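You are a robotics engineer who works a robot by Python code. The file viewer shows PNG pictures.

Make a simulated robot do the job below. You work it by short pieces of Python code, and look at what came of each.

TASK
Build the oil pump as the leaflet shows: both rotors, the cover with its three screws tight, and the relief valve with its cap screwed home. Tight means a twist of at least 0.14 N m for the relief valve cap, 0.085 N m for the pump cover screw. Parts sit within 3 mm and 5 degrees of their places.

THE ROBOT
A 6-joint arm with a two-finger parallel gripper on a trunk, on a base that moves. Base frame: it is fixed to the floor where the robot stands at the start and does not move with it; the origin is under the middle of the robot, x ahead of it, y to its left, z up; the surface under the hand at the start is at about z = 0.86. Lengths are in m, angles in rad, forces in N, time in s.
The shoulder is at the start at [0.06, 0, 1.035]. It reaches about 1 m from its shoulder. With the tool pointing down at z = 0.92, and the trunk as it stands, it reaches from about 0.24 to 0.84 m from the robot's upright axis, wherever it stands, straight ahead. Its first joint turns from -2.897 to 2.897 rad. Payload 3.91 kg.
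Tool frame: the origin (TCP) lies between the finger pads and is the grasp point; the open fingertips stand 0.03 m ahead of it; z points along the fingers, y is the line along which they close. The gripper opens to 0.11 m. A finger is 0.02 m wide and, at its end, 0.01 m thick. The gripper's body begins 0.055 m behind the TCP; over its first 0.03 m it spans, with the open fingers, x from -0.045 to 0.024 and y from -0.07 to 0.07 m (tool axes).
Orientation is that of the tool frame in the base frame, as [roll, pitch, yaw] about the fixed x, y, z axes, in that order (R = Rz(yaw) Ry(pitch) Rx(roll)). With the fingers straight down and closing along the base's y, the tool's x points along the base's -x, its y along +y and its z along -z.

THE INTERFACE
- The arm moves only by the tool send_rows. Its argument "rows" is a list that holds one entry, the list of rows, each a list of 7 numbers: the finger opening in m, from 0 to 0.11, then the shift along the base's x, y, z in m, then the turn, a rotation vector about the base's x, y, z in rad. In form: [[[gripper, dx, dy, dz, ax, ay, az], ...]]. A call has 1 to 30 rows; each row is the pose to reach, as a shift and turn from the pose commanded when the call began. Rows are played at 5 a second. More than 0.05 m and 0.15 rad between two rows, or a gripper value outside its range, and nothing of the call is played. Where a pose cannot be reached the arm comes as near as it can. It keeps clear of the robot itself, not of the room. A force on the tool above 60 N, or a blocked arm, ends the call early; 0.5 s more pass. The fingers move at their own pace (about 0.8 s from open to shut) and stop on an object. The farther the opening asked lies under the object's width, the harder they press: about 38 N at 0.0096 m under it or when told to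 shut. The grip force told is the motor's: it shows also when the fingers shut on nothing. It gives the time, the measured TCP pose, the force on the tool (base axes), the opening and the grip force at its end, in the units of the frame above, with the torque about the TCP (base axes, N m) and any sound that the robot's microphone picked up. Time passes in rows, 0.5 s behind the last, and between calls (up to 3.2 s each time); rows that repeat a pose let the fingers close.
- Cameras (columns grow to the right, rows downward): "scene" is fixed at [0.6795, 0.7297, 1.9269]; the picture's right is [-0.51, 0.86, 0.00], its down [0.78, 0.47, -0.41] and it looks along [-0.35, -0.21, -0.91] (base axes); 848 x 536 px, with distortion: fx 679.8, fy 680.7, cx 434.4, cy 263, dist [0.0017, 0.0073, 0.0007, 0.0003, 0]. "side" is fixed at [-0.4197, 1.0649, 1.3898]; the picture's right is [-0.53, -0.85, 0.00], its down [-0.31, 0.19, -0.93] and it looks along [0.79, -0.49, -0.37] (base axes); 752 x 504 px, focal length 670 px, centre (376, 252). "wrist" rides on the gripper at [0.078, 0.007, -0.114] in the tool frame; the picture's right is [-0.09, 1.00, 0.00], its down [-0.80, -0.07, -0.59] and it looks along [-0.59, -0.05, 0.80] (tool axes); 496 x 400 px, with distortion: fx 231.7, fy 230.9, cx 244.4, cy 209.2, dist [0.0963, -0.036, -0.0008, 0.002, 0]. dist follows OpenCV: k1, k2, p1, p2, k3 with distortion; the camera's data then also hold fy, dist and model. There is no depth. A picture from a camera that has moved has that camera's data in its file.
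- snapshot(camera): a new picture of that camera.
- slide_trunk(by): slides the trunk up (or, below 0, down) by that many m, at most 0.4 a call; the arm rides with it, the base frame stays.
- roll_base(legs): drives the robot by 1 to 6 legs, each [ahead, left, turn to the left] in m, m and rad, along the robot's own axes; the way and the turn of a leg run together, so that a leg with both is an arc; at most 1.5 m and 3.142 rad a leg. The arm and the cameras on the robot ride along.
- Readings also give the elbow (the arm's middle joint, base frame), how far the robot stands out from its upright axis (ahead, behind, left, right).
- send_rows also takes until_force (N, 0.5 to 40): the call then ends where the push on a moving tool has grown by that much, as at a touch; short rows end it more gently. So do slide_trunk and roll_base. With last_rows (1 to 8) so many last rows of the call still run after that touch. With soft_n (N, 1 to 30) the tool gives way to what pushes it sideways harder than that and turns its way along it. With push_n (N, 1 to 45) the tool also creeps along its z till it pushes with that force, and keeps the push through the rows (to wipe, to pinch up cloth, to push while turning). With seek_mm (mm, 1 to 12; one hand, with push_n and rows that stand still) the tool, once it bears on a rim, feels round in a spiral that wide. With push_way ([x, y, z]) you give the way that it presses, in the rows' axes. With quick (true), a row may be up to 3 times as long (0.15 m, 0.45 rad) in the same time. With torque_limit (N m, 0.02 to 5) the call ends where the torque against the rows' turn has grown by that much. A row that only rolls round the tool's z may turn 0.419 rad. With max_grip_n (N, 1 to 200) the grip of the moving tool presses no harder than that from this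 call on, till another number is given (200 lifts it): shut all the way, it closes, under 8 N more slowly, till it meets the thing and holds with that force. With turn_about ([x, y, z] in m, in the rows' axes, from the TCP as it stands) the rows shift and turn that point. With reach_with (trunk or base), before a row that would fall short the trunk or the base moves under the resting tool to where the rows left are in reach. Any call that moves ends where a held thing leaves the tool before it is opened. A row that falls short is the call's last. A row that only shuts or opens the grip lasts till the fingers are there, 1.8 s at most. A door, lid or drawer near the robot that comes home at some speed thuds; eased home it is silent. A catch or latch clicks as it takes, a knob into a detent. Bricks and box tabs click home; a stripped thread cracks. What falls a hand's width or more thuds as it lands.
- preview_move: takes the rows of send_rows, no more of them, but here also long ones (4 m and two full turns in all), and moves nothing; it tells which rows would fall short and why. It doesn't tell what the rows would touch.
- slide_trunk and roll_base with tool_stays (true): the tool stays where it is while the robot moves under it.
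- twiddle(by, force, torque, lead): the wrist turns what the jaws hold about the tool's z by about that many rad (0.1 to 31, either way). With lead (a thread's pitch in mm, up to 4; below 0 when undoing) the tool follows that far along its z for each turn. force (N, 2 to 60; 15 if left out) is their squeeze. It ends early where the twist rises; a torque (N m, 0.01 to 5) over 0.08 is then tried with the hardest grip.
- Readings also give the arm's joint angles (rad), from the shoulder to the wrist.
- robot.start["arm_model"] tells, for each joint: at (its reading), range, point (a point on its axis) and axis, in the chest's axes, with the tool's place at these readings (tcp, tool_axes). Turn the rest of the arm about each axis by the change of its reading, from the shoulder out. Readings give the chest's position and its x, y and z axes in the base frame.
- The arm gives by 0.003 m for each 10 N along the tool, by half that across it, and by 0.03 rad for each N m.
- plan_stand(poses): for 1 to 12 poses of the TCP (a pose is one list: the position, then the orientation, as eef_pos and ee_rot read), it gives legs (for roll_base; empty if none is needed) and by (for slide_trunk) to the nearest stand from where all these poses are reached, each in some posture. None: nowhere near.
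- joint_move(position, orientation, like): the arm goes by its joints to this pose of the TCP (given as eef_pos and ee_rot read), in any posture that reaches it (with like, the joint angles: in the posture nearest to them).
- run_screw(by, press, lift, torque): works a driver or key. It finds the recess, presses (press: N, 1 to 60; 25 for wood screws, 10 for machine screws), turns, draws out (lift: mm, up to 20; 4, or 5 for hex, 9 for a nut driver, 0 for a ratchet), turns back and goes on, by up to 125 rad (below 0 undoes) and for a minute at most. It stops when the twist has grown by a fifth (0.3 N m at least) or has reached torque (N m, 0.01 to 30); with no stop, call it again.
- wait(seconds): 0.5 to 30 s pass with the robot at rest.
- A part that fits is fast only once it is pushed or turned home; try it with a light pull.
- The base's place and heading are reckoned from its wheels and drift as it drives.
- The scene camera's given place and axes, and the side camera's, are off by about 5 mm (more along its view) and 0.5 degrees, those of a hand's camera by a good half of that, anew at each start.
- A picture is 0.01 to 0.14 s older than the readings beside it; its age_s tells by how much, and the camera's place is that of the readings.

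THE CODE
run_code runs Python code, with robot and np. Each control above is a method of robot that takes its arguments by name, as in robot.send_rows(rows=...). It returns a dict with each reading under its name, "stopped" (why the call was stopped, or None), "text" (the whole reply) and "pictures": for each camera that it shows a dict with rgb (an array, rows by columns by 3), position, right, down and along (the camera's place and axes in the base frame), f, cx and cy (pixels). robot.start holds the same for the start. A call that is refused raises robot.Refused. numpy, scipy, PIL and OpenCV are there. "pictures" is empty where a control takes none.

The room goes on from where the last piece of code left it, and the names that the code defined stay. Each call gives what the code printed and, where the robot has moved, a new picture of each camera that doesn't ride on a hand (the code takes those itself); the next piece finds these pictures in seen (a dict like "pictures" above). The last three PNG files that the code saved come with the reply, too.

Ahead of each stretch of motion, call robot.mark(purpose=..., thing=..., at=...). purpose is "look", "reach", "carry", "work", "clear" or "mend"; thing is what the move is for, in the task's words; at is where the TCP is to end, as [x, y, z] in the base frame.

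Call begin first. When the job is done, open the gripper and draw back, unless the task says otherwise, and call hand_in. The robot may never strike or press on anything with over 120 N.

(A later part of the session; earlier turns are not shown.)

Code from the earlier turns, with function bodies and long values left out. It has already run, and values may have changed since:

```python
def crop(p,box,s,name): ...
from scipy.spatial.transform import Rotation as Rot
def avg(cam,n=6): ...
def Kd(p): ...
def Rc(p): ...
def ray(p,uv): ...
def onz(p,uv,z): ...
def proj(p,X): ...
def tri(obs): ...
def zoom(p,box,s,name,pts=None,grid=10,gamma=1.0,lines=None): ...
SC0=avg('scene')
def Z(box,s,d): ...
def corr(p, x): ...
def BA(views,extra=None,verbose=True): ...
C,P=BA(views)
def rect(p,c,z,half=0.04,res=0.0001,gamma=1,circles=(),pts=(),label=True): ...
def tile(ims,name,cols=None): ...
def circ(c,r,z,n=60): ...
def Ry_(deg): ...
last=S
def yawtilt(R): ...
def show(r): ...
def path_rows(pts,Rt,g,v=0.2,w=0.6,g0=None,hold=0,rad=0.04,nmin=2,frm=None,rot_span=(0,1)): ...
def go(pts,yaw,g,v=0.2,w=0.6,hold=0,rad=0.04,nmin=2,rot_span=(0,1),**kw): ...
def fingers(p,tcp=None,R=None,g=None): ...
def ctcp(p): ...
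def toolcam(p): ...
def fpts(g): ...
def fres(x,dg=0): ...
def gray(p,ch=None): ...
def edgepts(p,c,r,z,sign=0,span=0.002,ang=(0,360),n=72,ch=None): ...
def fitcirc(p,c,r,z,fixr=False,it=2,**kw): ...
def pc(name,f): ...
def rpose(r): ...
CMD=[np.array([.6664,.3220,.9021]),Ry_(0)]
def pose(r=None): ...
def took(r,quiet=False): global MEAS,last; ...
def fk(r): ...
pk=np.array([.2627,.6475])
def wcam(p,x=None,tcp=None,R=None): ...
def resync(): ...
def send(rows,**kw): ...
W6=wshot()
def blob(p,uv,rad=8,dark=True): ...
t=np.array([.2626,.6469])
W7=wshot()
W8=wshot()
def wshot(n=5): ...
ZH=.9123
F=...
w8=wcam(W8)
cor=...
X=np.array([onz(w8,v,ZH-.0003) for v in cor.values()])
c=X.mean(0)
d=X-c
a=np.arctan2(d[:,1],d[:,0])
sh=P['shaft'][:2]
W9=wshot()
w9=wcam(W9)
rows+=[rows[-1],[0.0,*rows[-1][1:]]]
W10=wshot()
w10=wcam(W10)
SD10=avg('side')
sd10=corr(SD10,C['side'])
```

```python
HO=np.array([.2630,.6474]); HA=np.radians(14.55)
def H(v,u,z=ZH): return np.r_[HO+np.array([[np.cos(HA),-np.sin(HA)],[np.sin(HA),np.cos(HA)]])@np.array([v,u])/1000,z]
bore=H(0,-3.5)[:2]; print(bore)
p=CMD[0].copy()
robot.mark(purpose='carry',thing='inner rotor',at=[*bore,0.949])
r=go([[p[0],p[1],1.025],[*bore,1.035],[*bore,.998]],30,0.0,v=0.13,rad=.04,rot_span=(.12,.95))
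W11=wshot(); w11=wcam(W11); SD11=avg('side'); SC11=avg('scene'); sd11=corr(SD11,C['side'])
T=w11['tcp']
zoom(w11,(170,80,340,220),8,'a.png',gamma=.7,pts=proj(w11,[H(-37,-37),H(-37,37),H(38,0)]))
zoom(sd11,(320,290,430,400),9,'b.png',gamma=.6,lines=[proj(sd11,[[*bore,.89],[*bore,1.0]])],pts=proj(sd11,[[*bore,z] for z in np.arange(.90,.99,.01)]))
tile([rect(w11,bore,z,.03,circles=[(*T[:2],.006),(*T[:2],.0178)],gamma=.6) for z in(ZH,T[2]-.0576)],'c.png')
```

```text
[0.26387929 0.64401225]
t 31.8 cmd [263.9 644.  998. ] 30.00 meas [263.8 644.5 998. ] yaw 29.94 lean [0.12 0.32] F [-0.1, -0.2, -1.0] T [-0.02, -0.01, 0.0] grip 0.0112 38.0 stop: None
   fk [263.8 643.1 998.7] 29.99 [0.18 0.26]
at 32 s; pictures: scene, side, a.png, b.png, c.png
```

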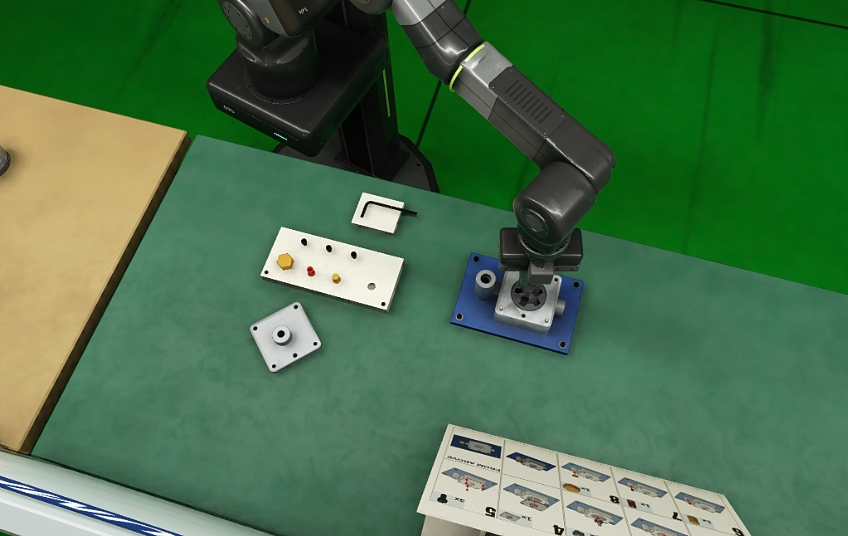

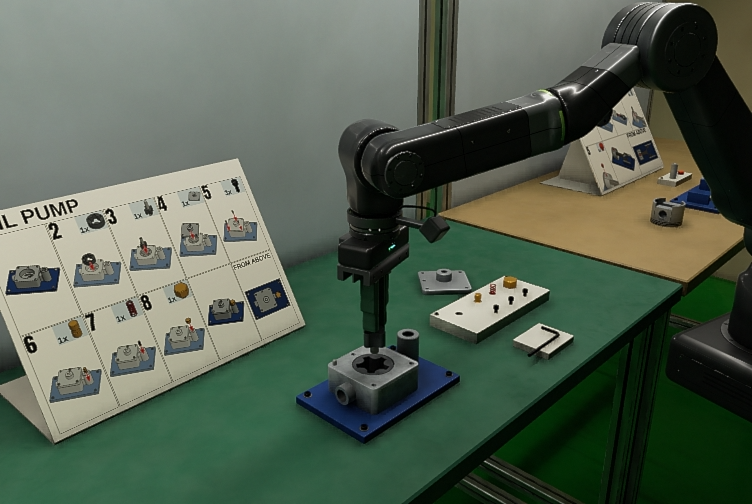

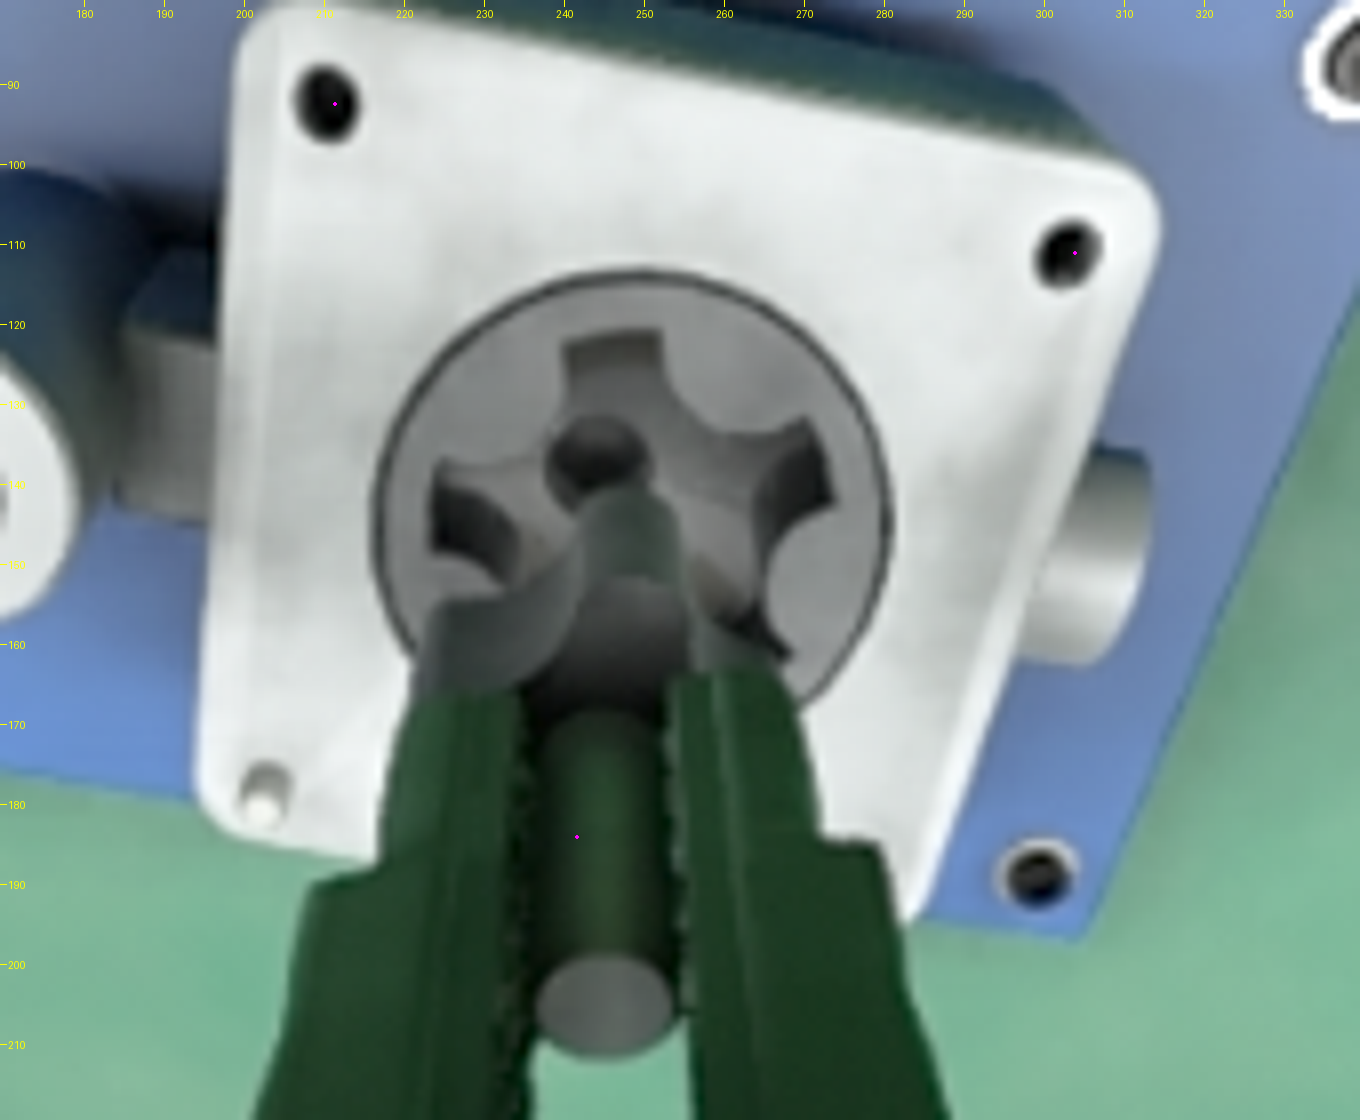

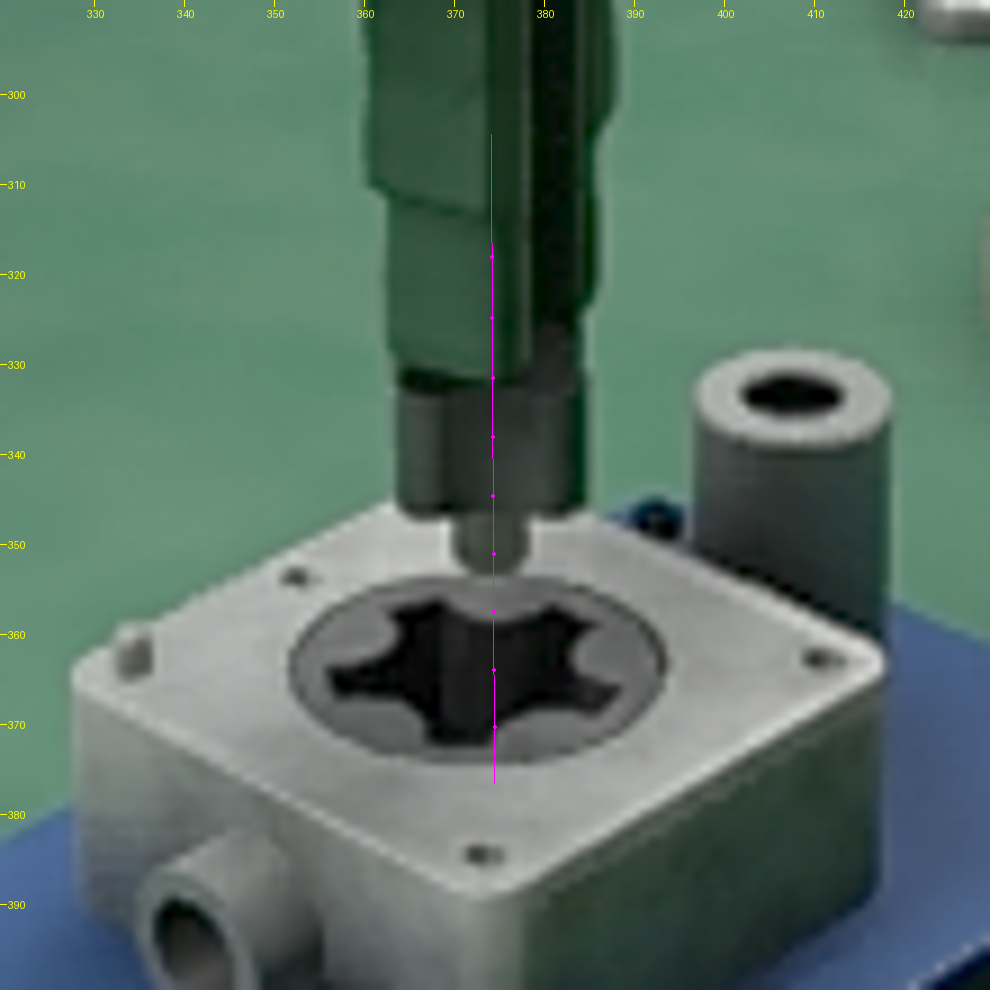

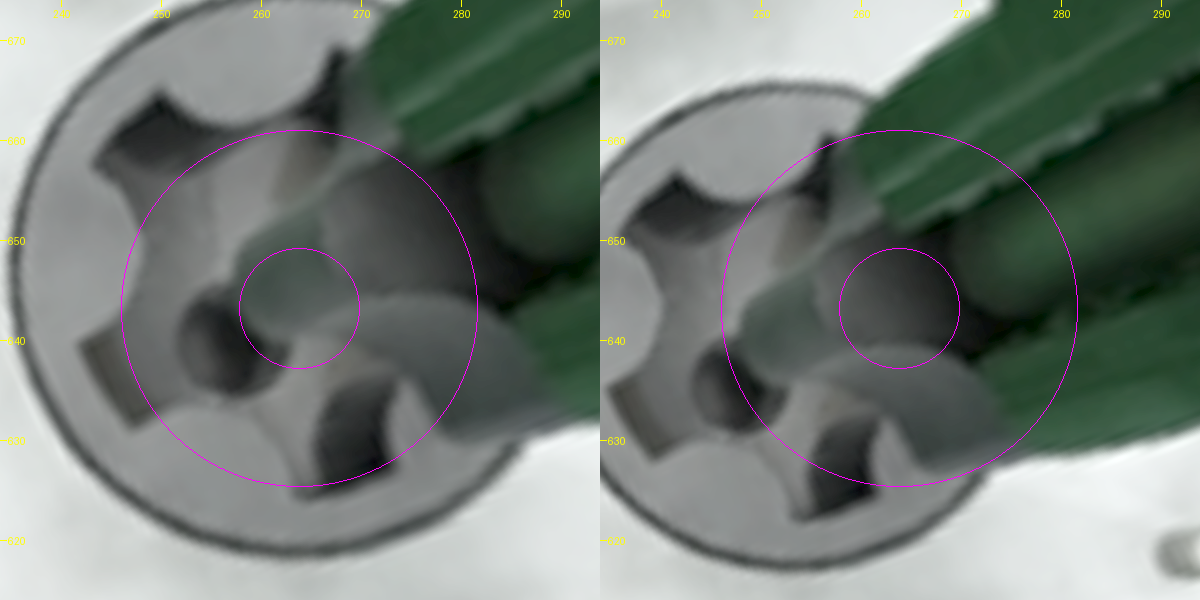

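```python
r=go([.2638,.6439,.947],30,0.0,v=0.025,until_force=5)
W12=wshot(); w12=wcam(W12); SD12=avg('side'); sd12=corr(SD12,C['side'])
zoom(w12,(160,85,350,240),7,'a.png',gamma=.6,pts=proj(w12,[H(-37,-37),H(-37,37),H(38,0)]))
zoom(sd12,(320,300,430,400),9,'b.png',gamma=.6)
```

```text
t 34.8 cmd [263.8 643.9 947. ] 30.00 meas [263.6 644.6 948. ] yaw 29.90 lean [0.05 0.25] F [-1.1, -0.7, -0.9] T [-0.11, 0.1, 0.0] grip 0.0112 38.2 stop: None
   fk [263.6 643.7 949.6] 30.00 [-0.01  0.37]
at 35 s; pictures: scene, side, a.png, b.png
```

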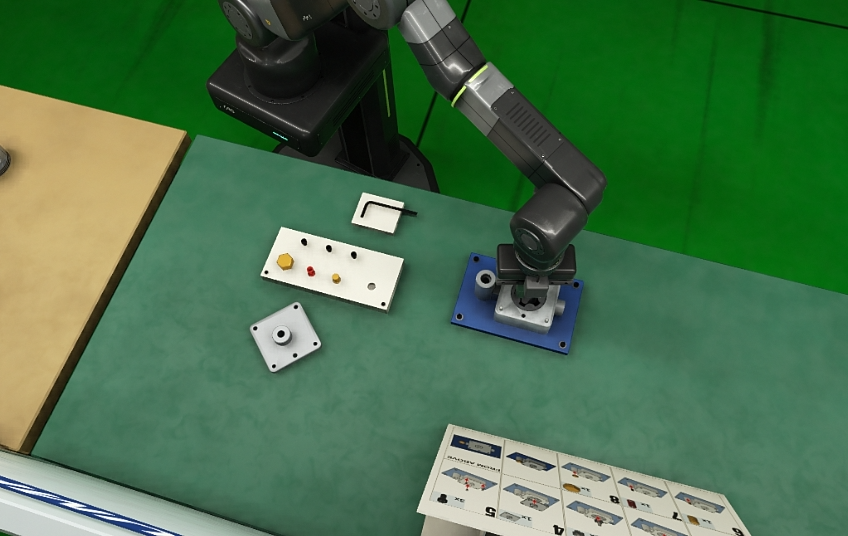

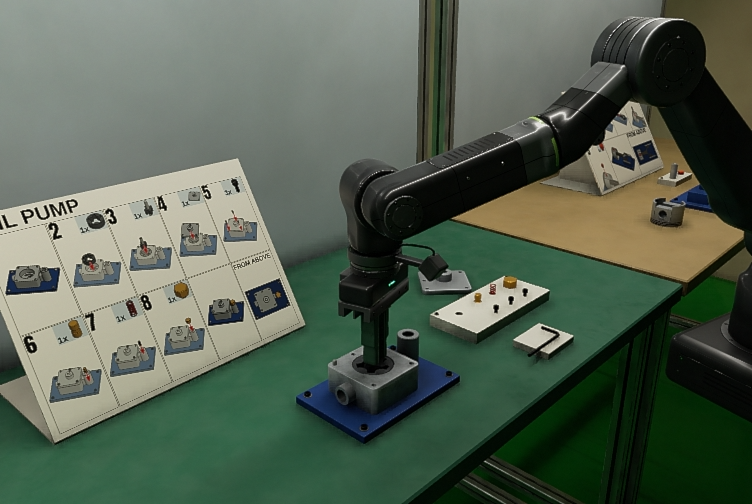

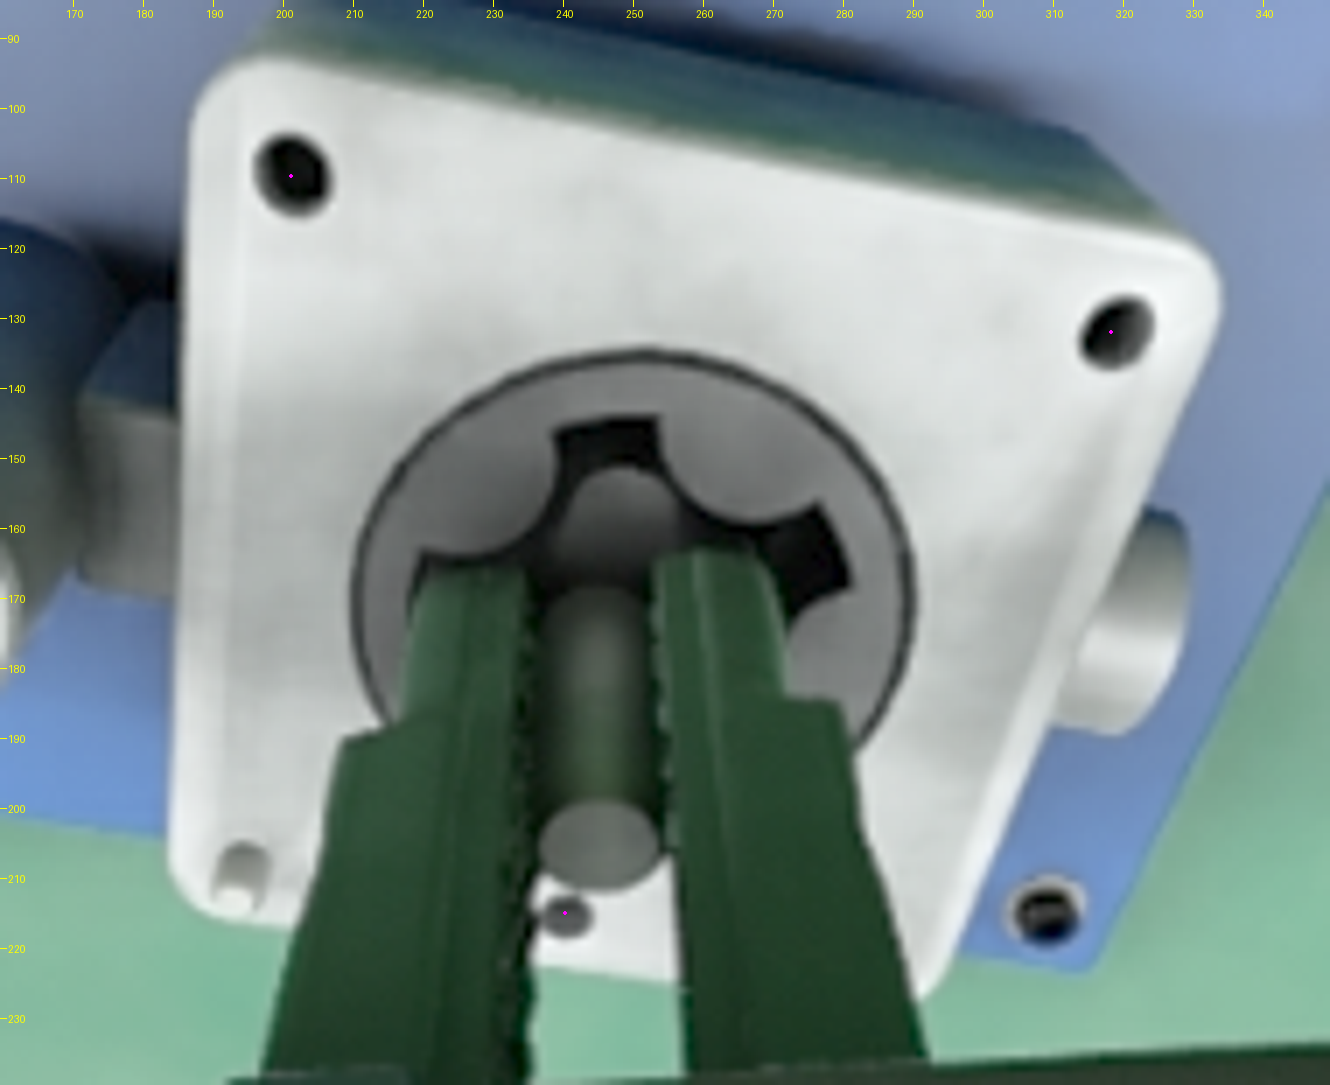

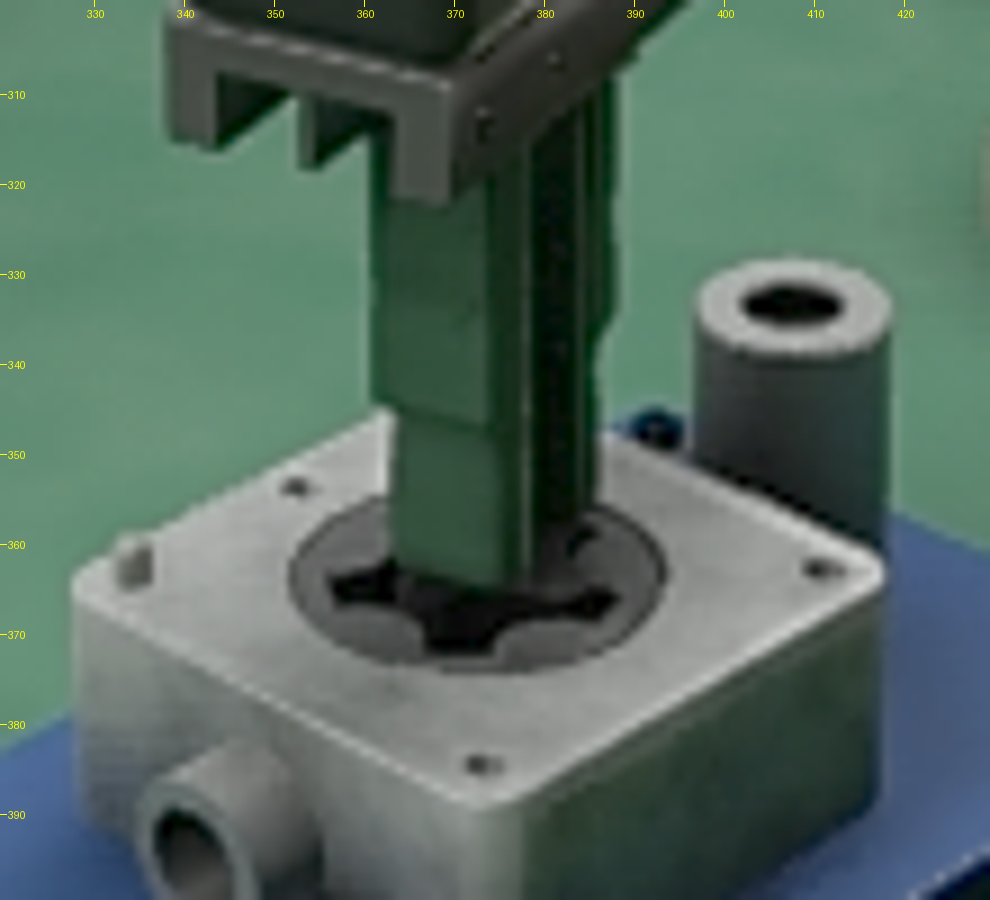

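```python
r=go(CMD[0]+[-.0002,-.0002,-.004],30,0.0,v=0.007,until_force=4)
W13=wshot()
if r['stopped']:
    p=CMD[0].copy(); bs=P['boss'][:2]
    robot.mark(purpose='clear',thing='inner rotor',at=[p[0],p[1],1.0])
    r=send([[0.03,0,0,0,0,0,0]])
    W14=wshot(); w14=wcam(W14)
    robot.mark(purpose='reach',thing='cover',at=[*bs,0.901])
    r=go([[p[0],p[1],1.015],[*bs,.99],[*bs,.935]],61,0.046,v=0.22,rad=.03,rot_span=(.1,.95))
    W15=wshot(); w15=wcam(W15); SD15=avg('side'); SC15=avg('scene'); sd15=corr(SD15,C['side']); sc15=corr(SC15,C['scene'])
    zoom(w15,(130,70,360,250),6,'a.png',gamma=1,pts=proj(w15,[P[k] for k in('CA','CB','CC','CD','CE','boss')]))
    zoom(sd15,(320,310,430,400),9,'b.png',gamma=.6,pts=proj(sd15,[[*bore,z] for z in np.arange(.91,.96,.01)]))
    tile([rect(sc15,pk,ZH,.04,gamma=.6),rect(w14,pk,ZH,.04,gamma=.6)],'c.png')
```

```text
t 36.4 cmd [263.6 643.7 943. ] 30.00 meas [262.9 644.5 945.3] yaw 29.88 lean [0.1  0.17] F [-0.8, -0.5, 0.2] T [-0.06, 0.08, -0.03] grip 0.0112 37.6 stop: stopped in row 4: the force on the tool changed by as much as was asked; the commanded pose now lies on the row's line, as far along as the tool got
   > stopped in row 4: the force on the tool changed by as much as was asked; the commanded pose now lies on the row's line, as far along as the tool got
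   fk [263.9 642.9 945.7] 30.02 [0.06 0.18]
   resync [263.5 643.4 945.6]
t 37.1 cmd [263.5 643.4 945.6] 29.95 meas [262.8 644.1 945.7] yaw 29.88 lean [0.05 0.12] F [0.5, -0.1, 0.5] T [-0.03, 0.0, -0.01] grip 0.0302 0.1 stop: None
   > mean force: [-0.23, 0.02, -0.31]
   fk [263.4 642.6 946.3] 30.08 [0.05 0.18]
t 41.3 cmd [516.  332.1 935. ] 61.00 meas [514.9 332.1 934.1] yaw 60.78 lean [ 0.12 -0.03] F [0.1, -0.4, -0.6] T [0.01, 0.03, 0.02] grip 0.0466 0.0 stop: None
   fk [516.2 331.1 935.3] 60.97 [0.16 0.05]
at 41 s; pictures: scene, side, a.png, b.png, c.png
```

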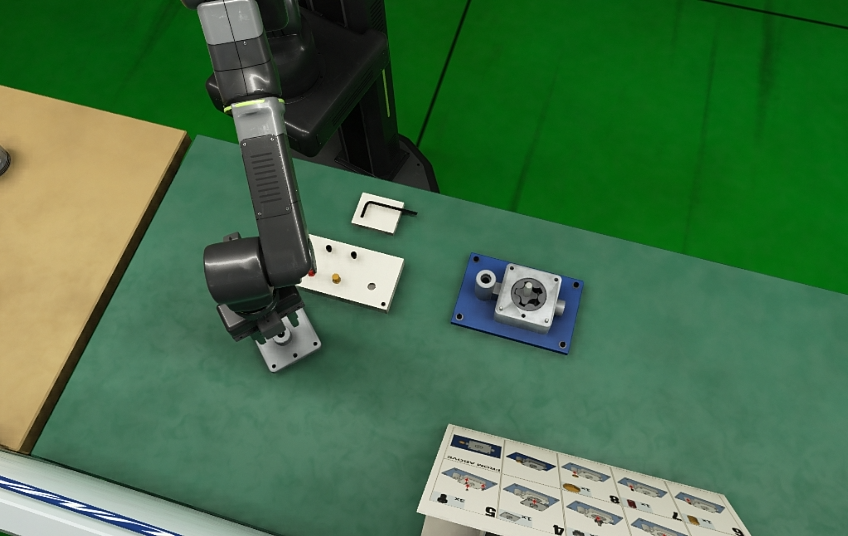

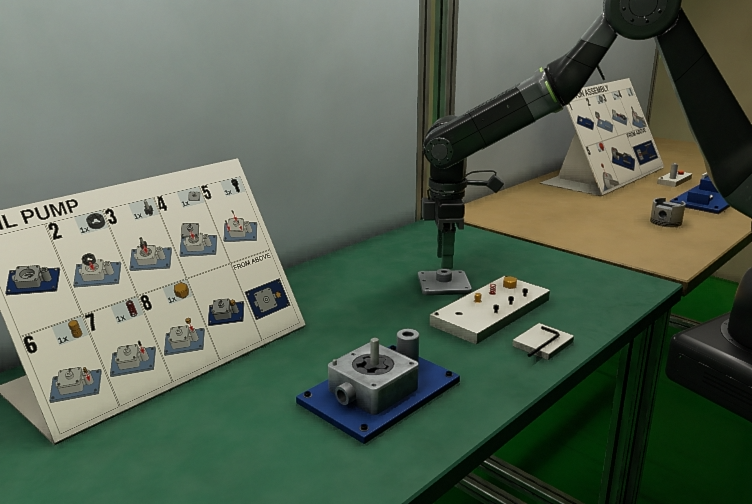

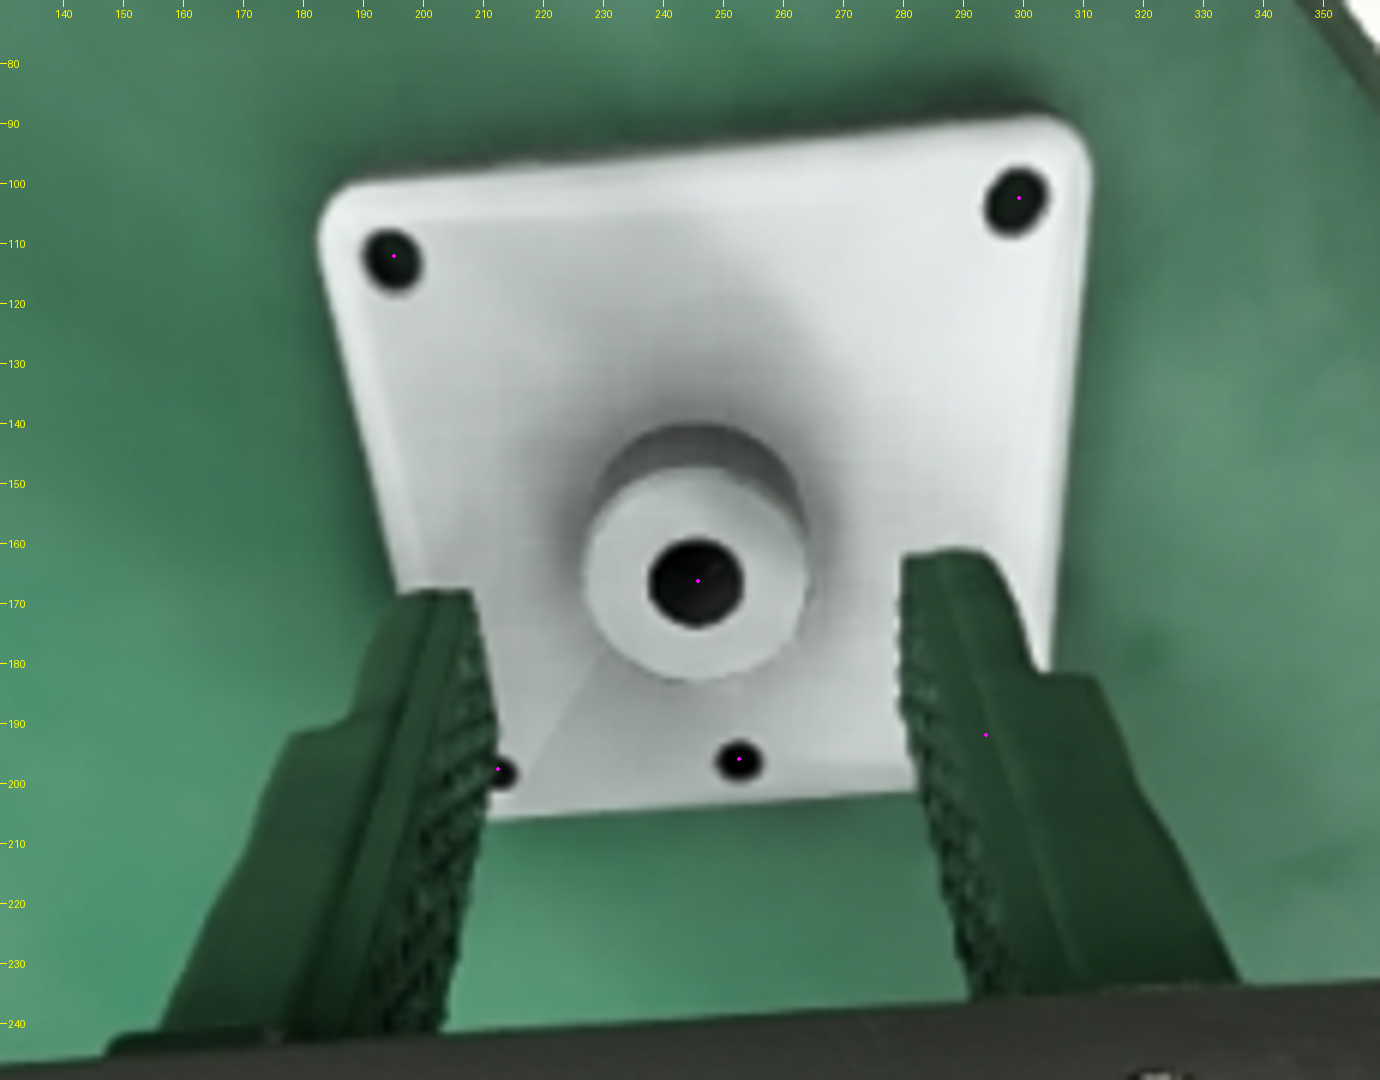

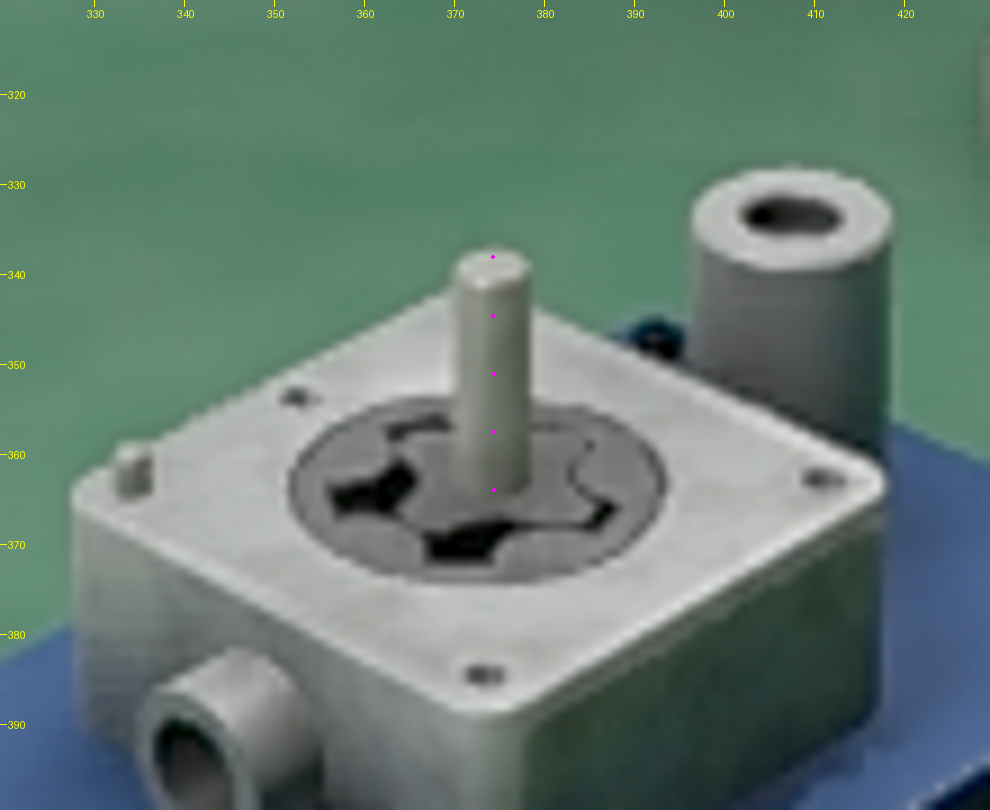

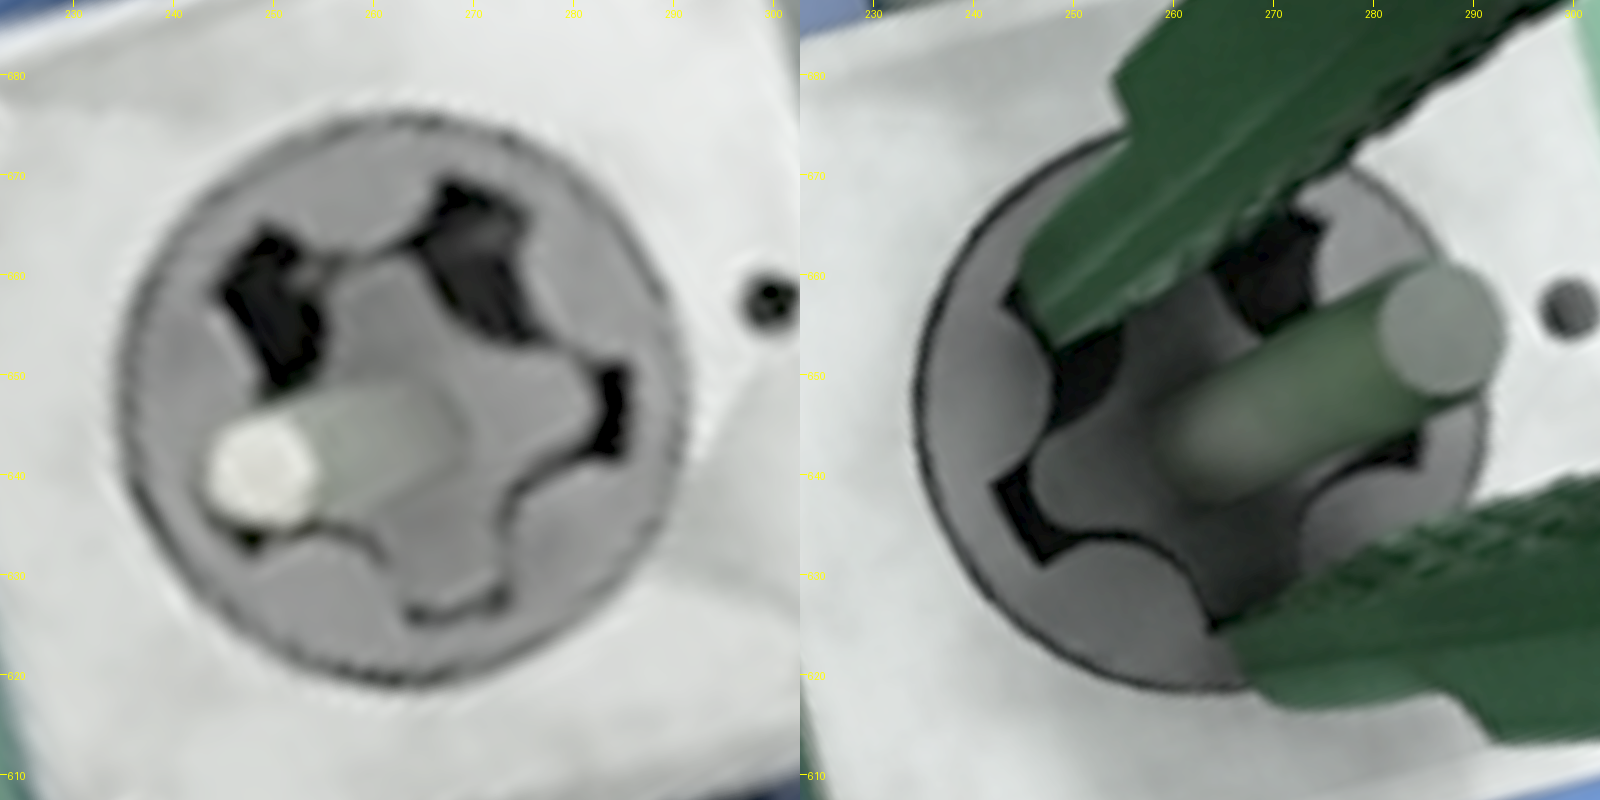

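```python
def covfit(w,zc,ks=('CA','CB','CC','boss'),Q=None):
    Q=Q or P; F={}
    for k in ks:
        F[k]=fitcirc(w,Q[k],.0065 if k=='boss' else .0037,zc+(.016 if k=='boss' else 0),sign=1,it=3); pc(k,F[k])
    d=F['CA'][0]-F['CB'][0]; print('AB %.2f ang %.2f'%(np.linalg.norm(d)*1e3,np.degrees(np.arctan2(d[1],d[0]))-90))
    return F
F=covfit(w15,.8698)
d=F['boss'][0]-w15['tcp']
rows=path_rows([[CMD[0][0]+d[0],CMD[0][1]+d[1]*.7,.9008]],Ry_(61),0.040,v=0.07)
rows+=[rows[-1],[0.0,*rows[-1][1:]]]
r=send(rows)
W16=wshot(); w16=wcam(W16)
F=covfit(w16,.8698)
zoom(w16,(130,70,360,250),6,'a.png',gamma=1,pts=proj(w16,[P[k] for k in('CA','CB','CC','CD','CE','boss')]))
```

```text
CA [463.13 319.61 869.8 ] r 3.62 res 0.05 72
CB [527.73 283.6  869.8 ] r 3.44 res 0.05 72
CC [531.88 367.55 869.8 ] r 3.49 res 0.10 72
boss [516.48 332.49 885.8 ] r 6.08 res 0.05 72
AB 73.96 ang 60.87
t 43.4 cmd [516.3 333.1 900.8] 61.00 meas [516.4 334.  900.6] yaw 60.81 lean [ 0.06 -0.01] F [-0.4, 0.3, -0.1] T [0.03, -0.08, 0.0] grip 0.0297 37.9 stop: None
   > mean force: [-0.21, -0.08, -0.04]
   fk [516.9 333.4 901.5] 60.97 [ 0.07 -0.03]
CA [462.89 319.94 869.8 ] r 3.76 res 0.05 72
CB [527.6  283.62 869.8 ] r 3.49 res 0.10 72
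CC [531.93 368.05 869.8 ] r 3.57 res 0.05 72
boss [516.48 332.8  885.8 ] r 6.17 res 0.02 72
AB 74.20 ang 60.69
at 43 s; pictures: scene, side, a.png
```

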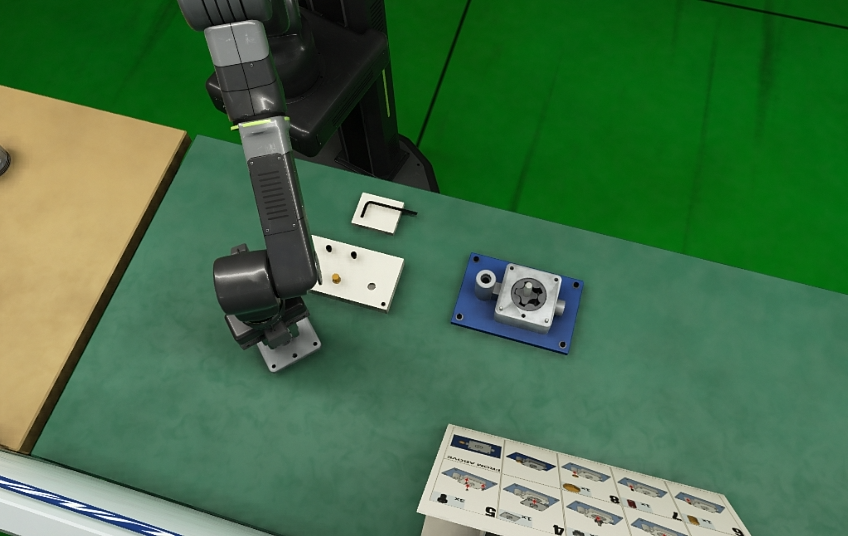

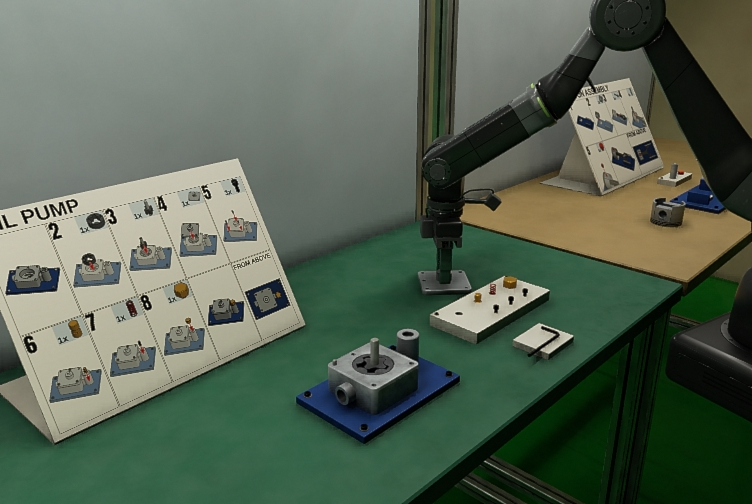

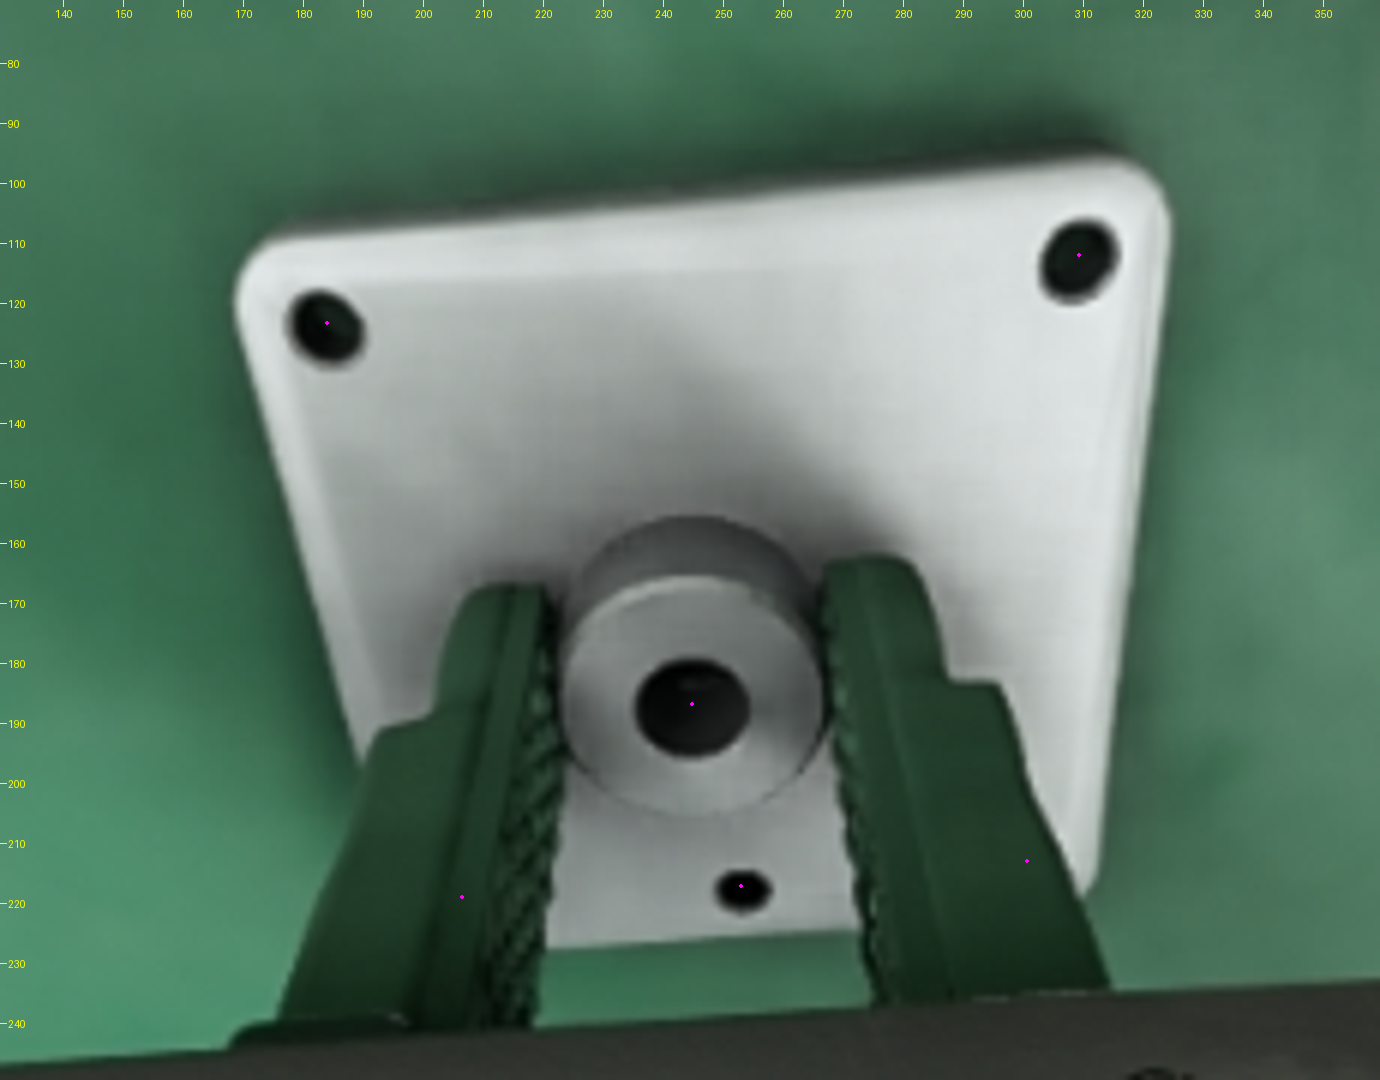

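```python
p=CMD[0].copy(); t=bore+0.0007*np.array([np.cos(HA),np.sin(HA)])
robot.mark(purpose='carry',thing='cover',at=[*t,0.953])
r=go([[p[0],p[1],.965],[.36,.525,1.01],[*t,1.012],[*t,.993]],14.8,0.0,v=0.13,rad=.04,rot_span=(.08,.95))
W17=wshot(); w17=wcam(W17); SD17=avg('side'); sd17=corr(SD17,C['side'])
def inhand(X,wa,wb): return wb['tcp']+wb['R']@wa['R'].T@(X-wa['tcp'])
F16=F
Q={k:inhand(F16[k][0],w16,w17) for k in F16}; print({k:np.round(v*1e3,2) for k,v in Q.items()})
F=covfit(w17,np.mean([Q[k][2] for k in('CA','CB','CC')]),Q=Q)
zoom(w17,(130,60,360,250),6,'a.png',gamma=1,pts=proj(w17,[H(-37,-37),H(-37,37),H(0,-72.3,.93)]+list(Q.values())))
zoom(sd17,(315,290,435,400),9,'b.png',gamma=.7,pts=proj(sd17,[H(a,b,Q['CA'][2]) for a,b in((-37,-37),(-37,37),(37,37),(37,-37),(38,0))]+[H(-37,-37),H(-37,37)]))
```

```text
t 49.6 cmd [264.6 644.2 993. ] 14.80 meas [265.3 645.7 991.7] yaw 15.08 lean [ 0.03 -0.35] F [0.9, -0.9, -1.8] T [0.01, -0.04, -0.01] grip 0.0297 37.7 stop: None
   fk [265. 645. 993.] 15.26 [ 0.08 -0.19]
{'CA': array([217.63, 674.2 , 961.24]), 'CB': array([236.81, 602.51, 961.42]), 'CC': array([300.28, 658.37, 961.36]), 'boss': array([264.23, 644.85, 977.35])}
CA [217.58 674.1  961.34] r 3.79 res 0.10 72
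CB [237.41 602.51 961.34] r 3.74 res 0.05 72
CC [300.03 658.12 961.34] r 3.26 res 0.09 72
boss [264.28 644.85 977.34] r 6.19 res 0.04 72
AB 74.29 ang 15.49
at 50 s; pictures: scene, side, a.png, b.png
```

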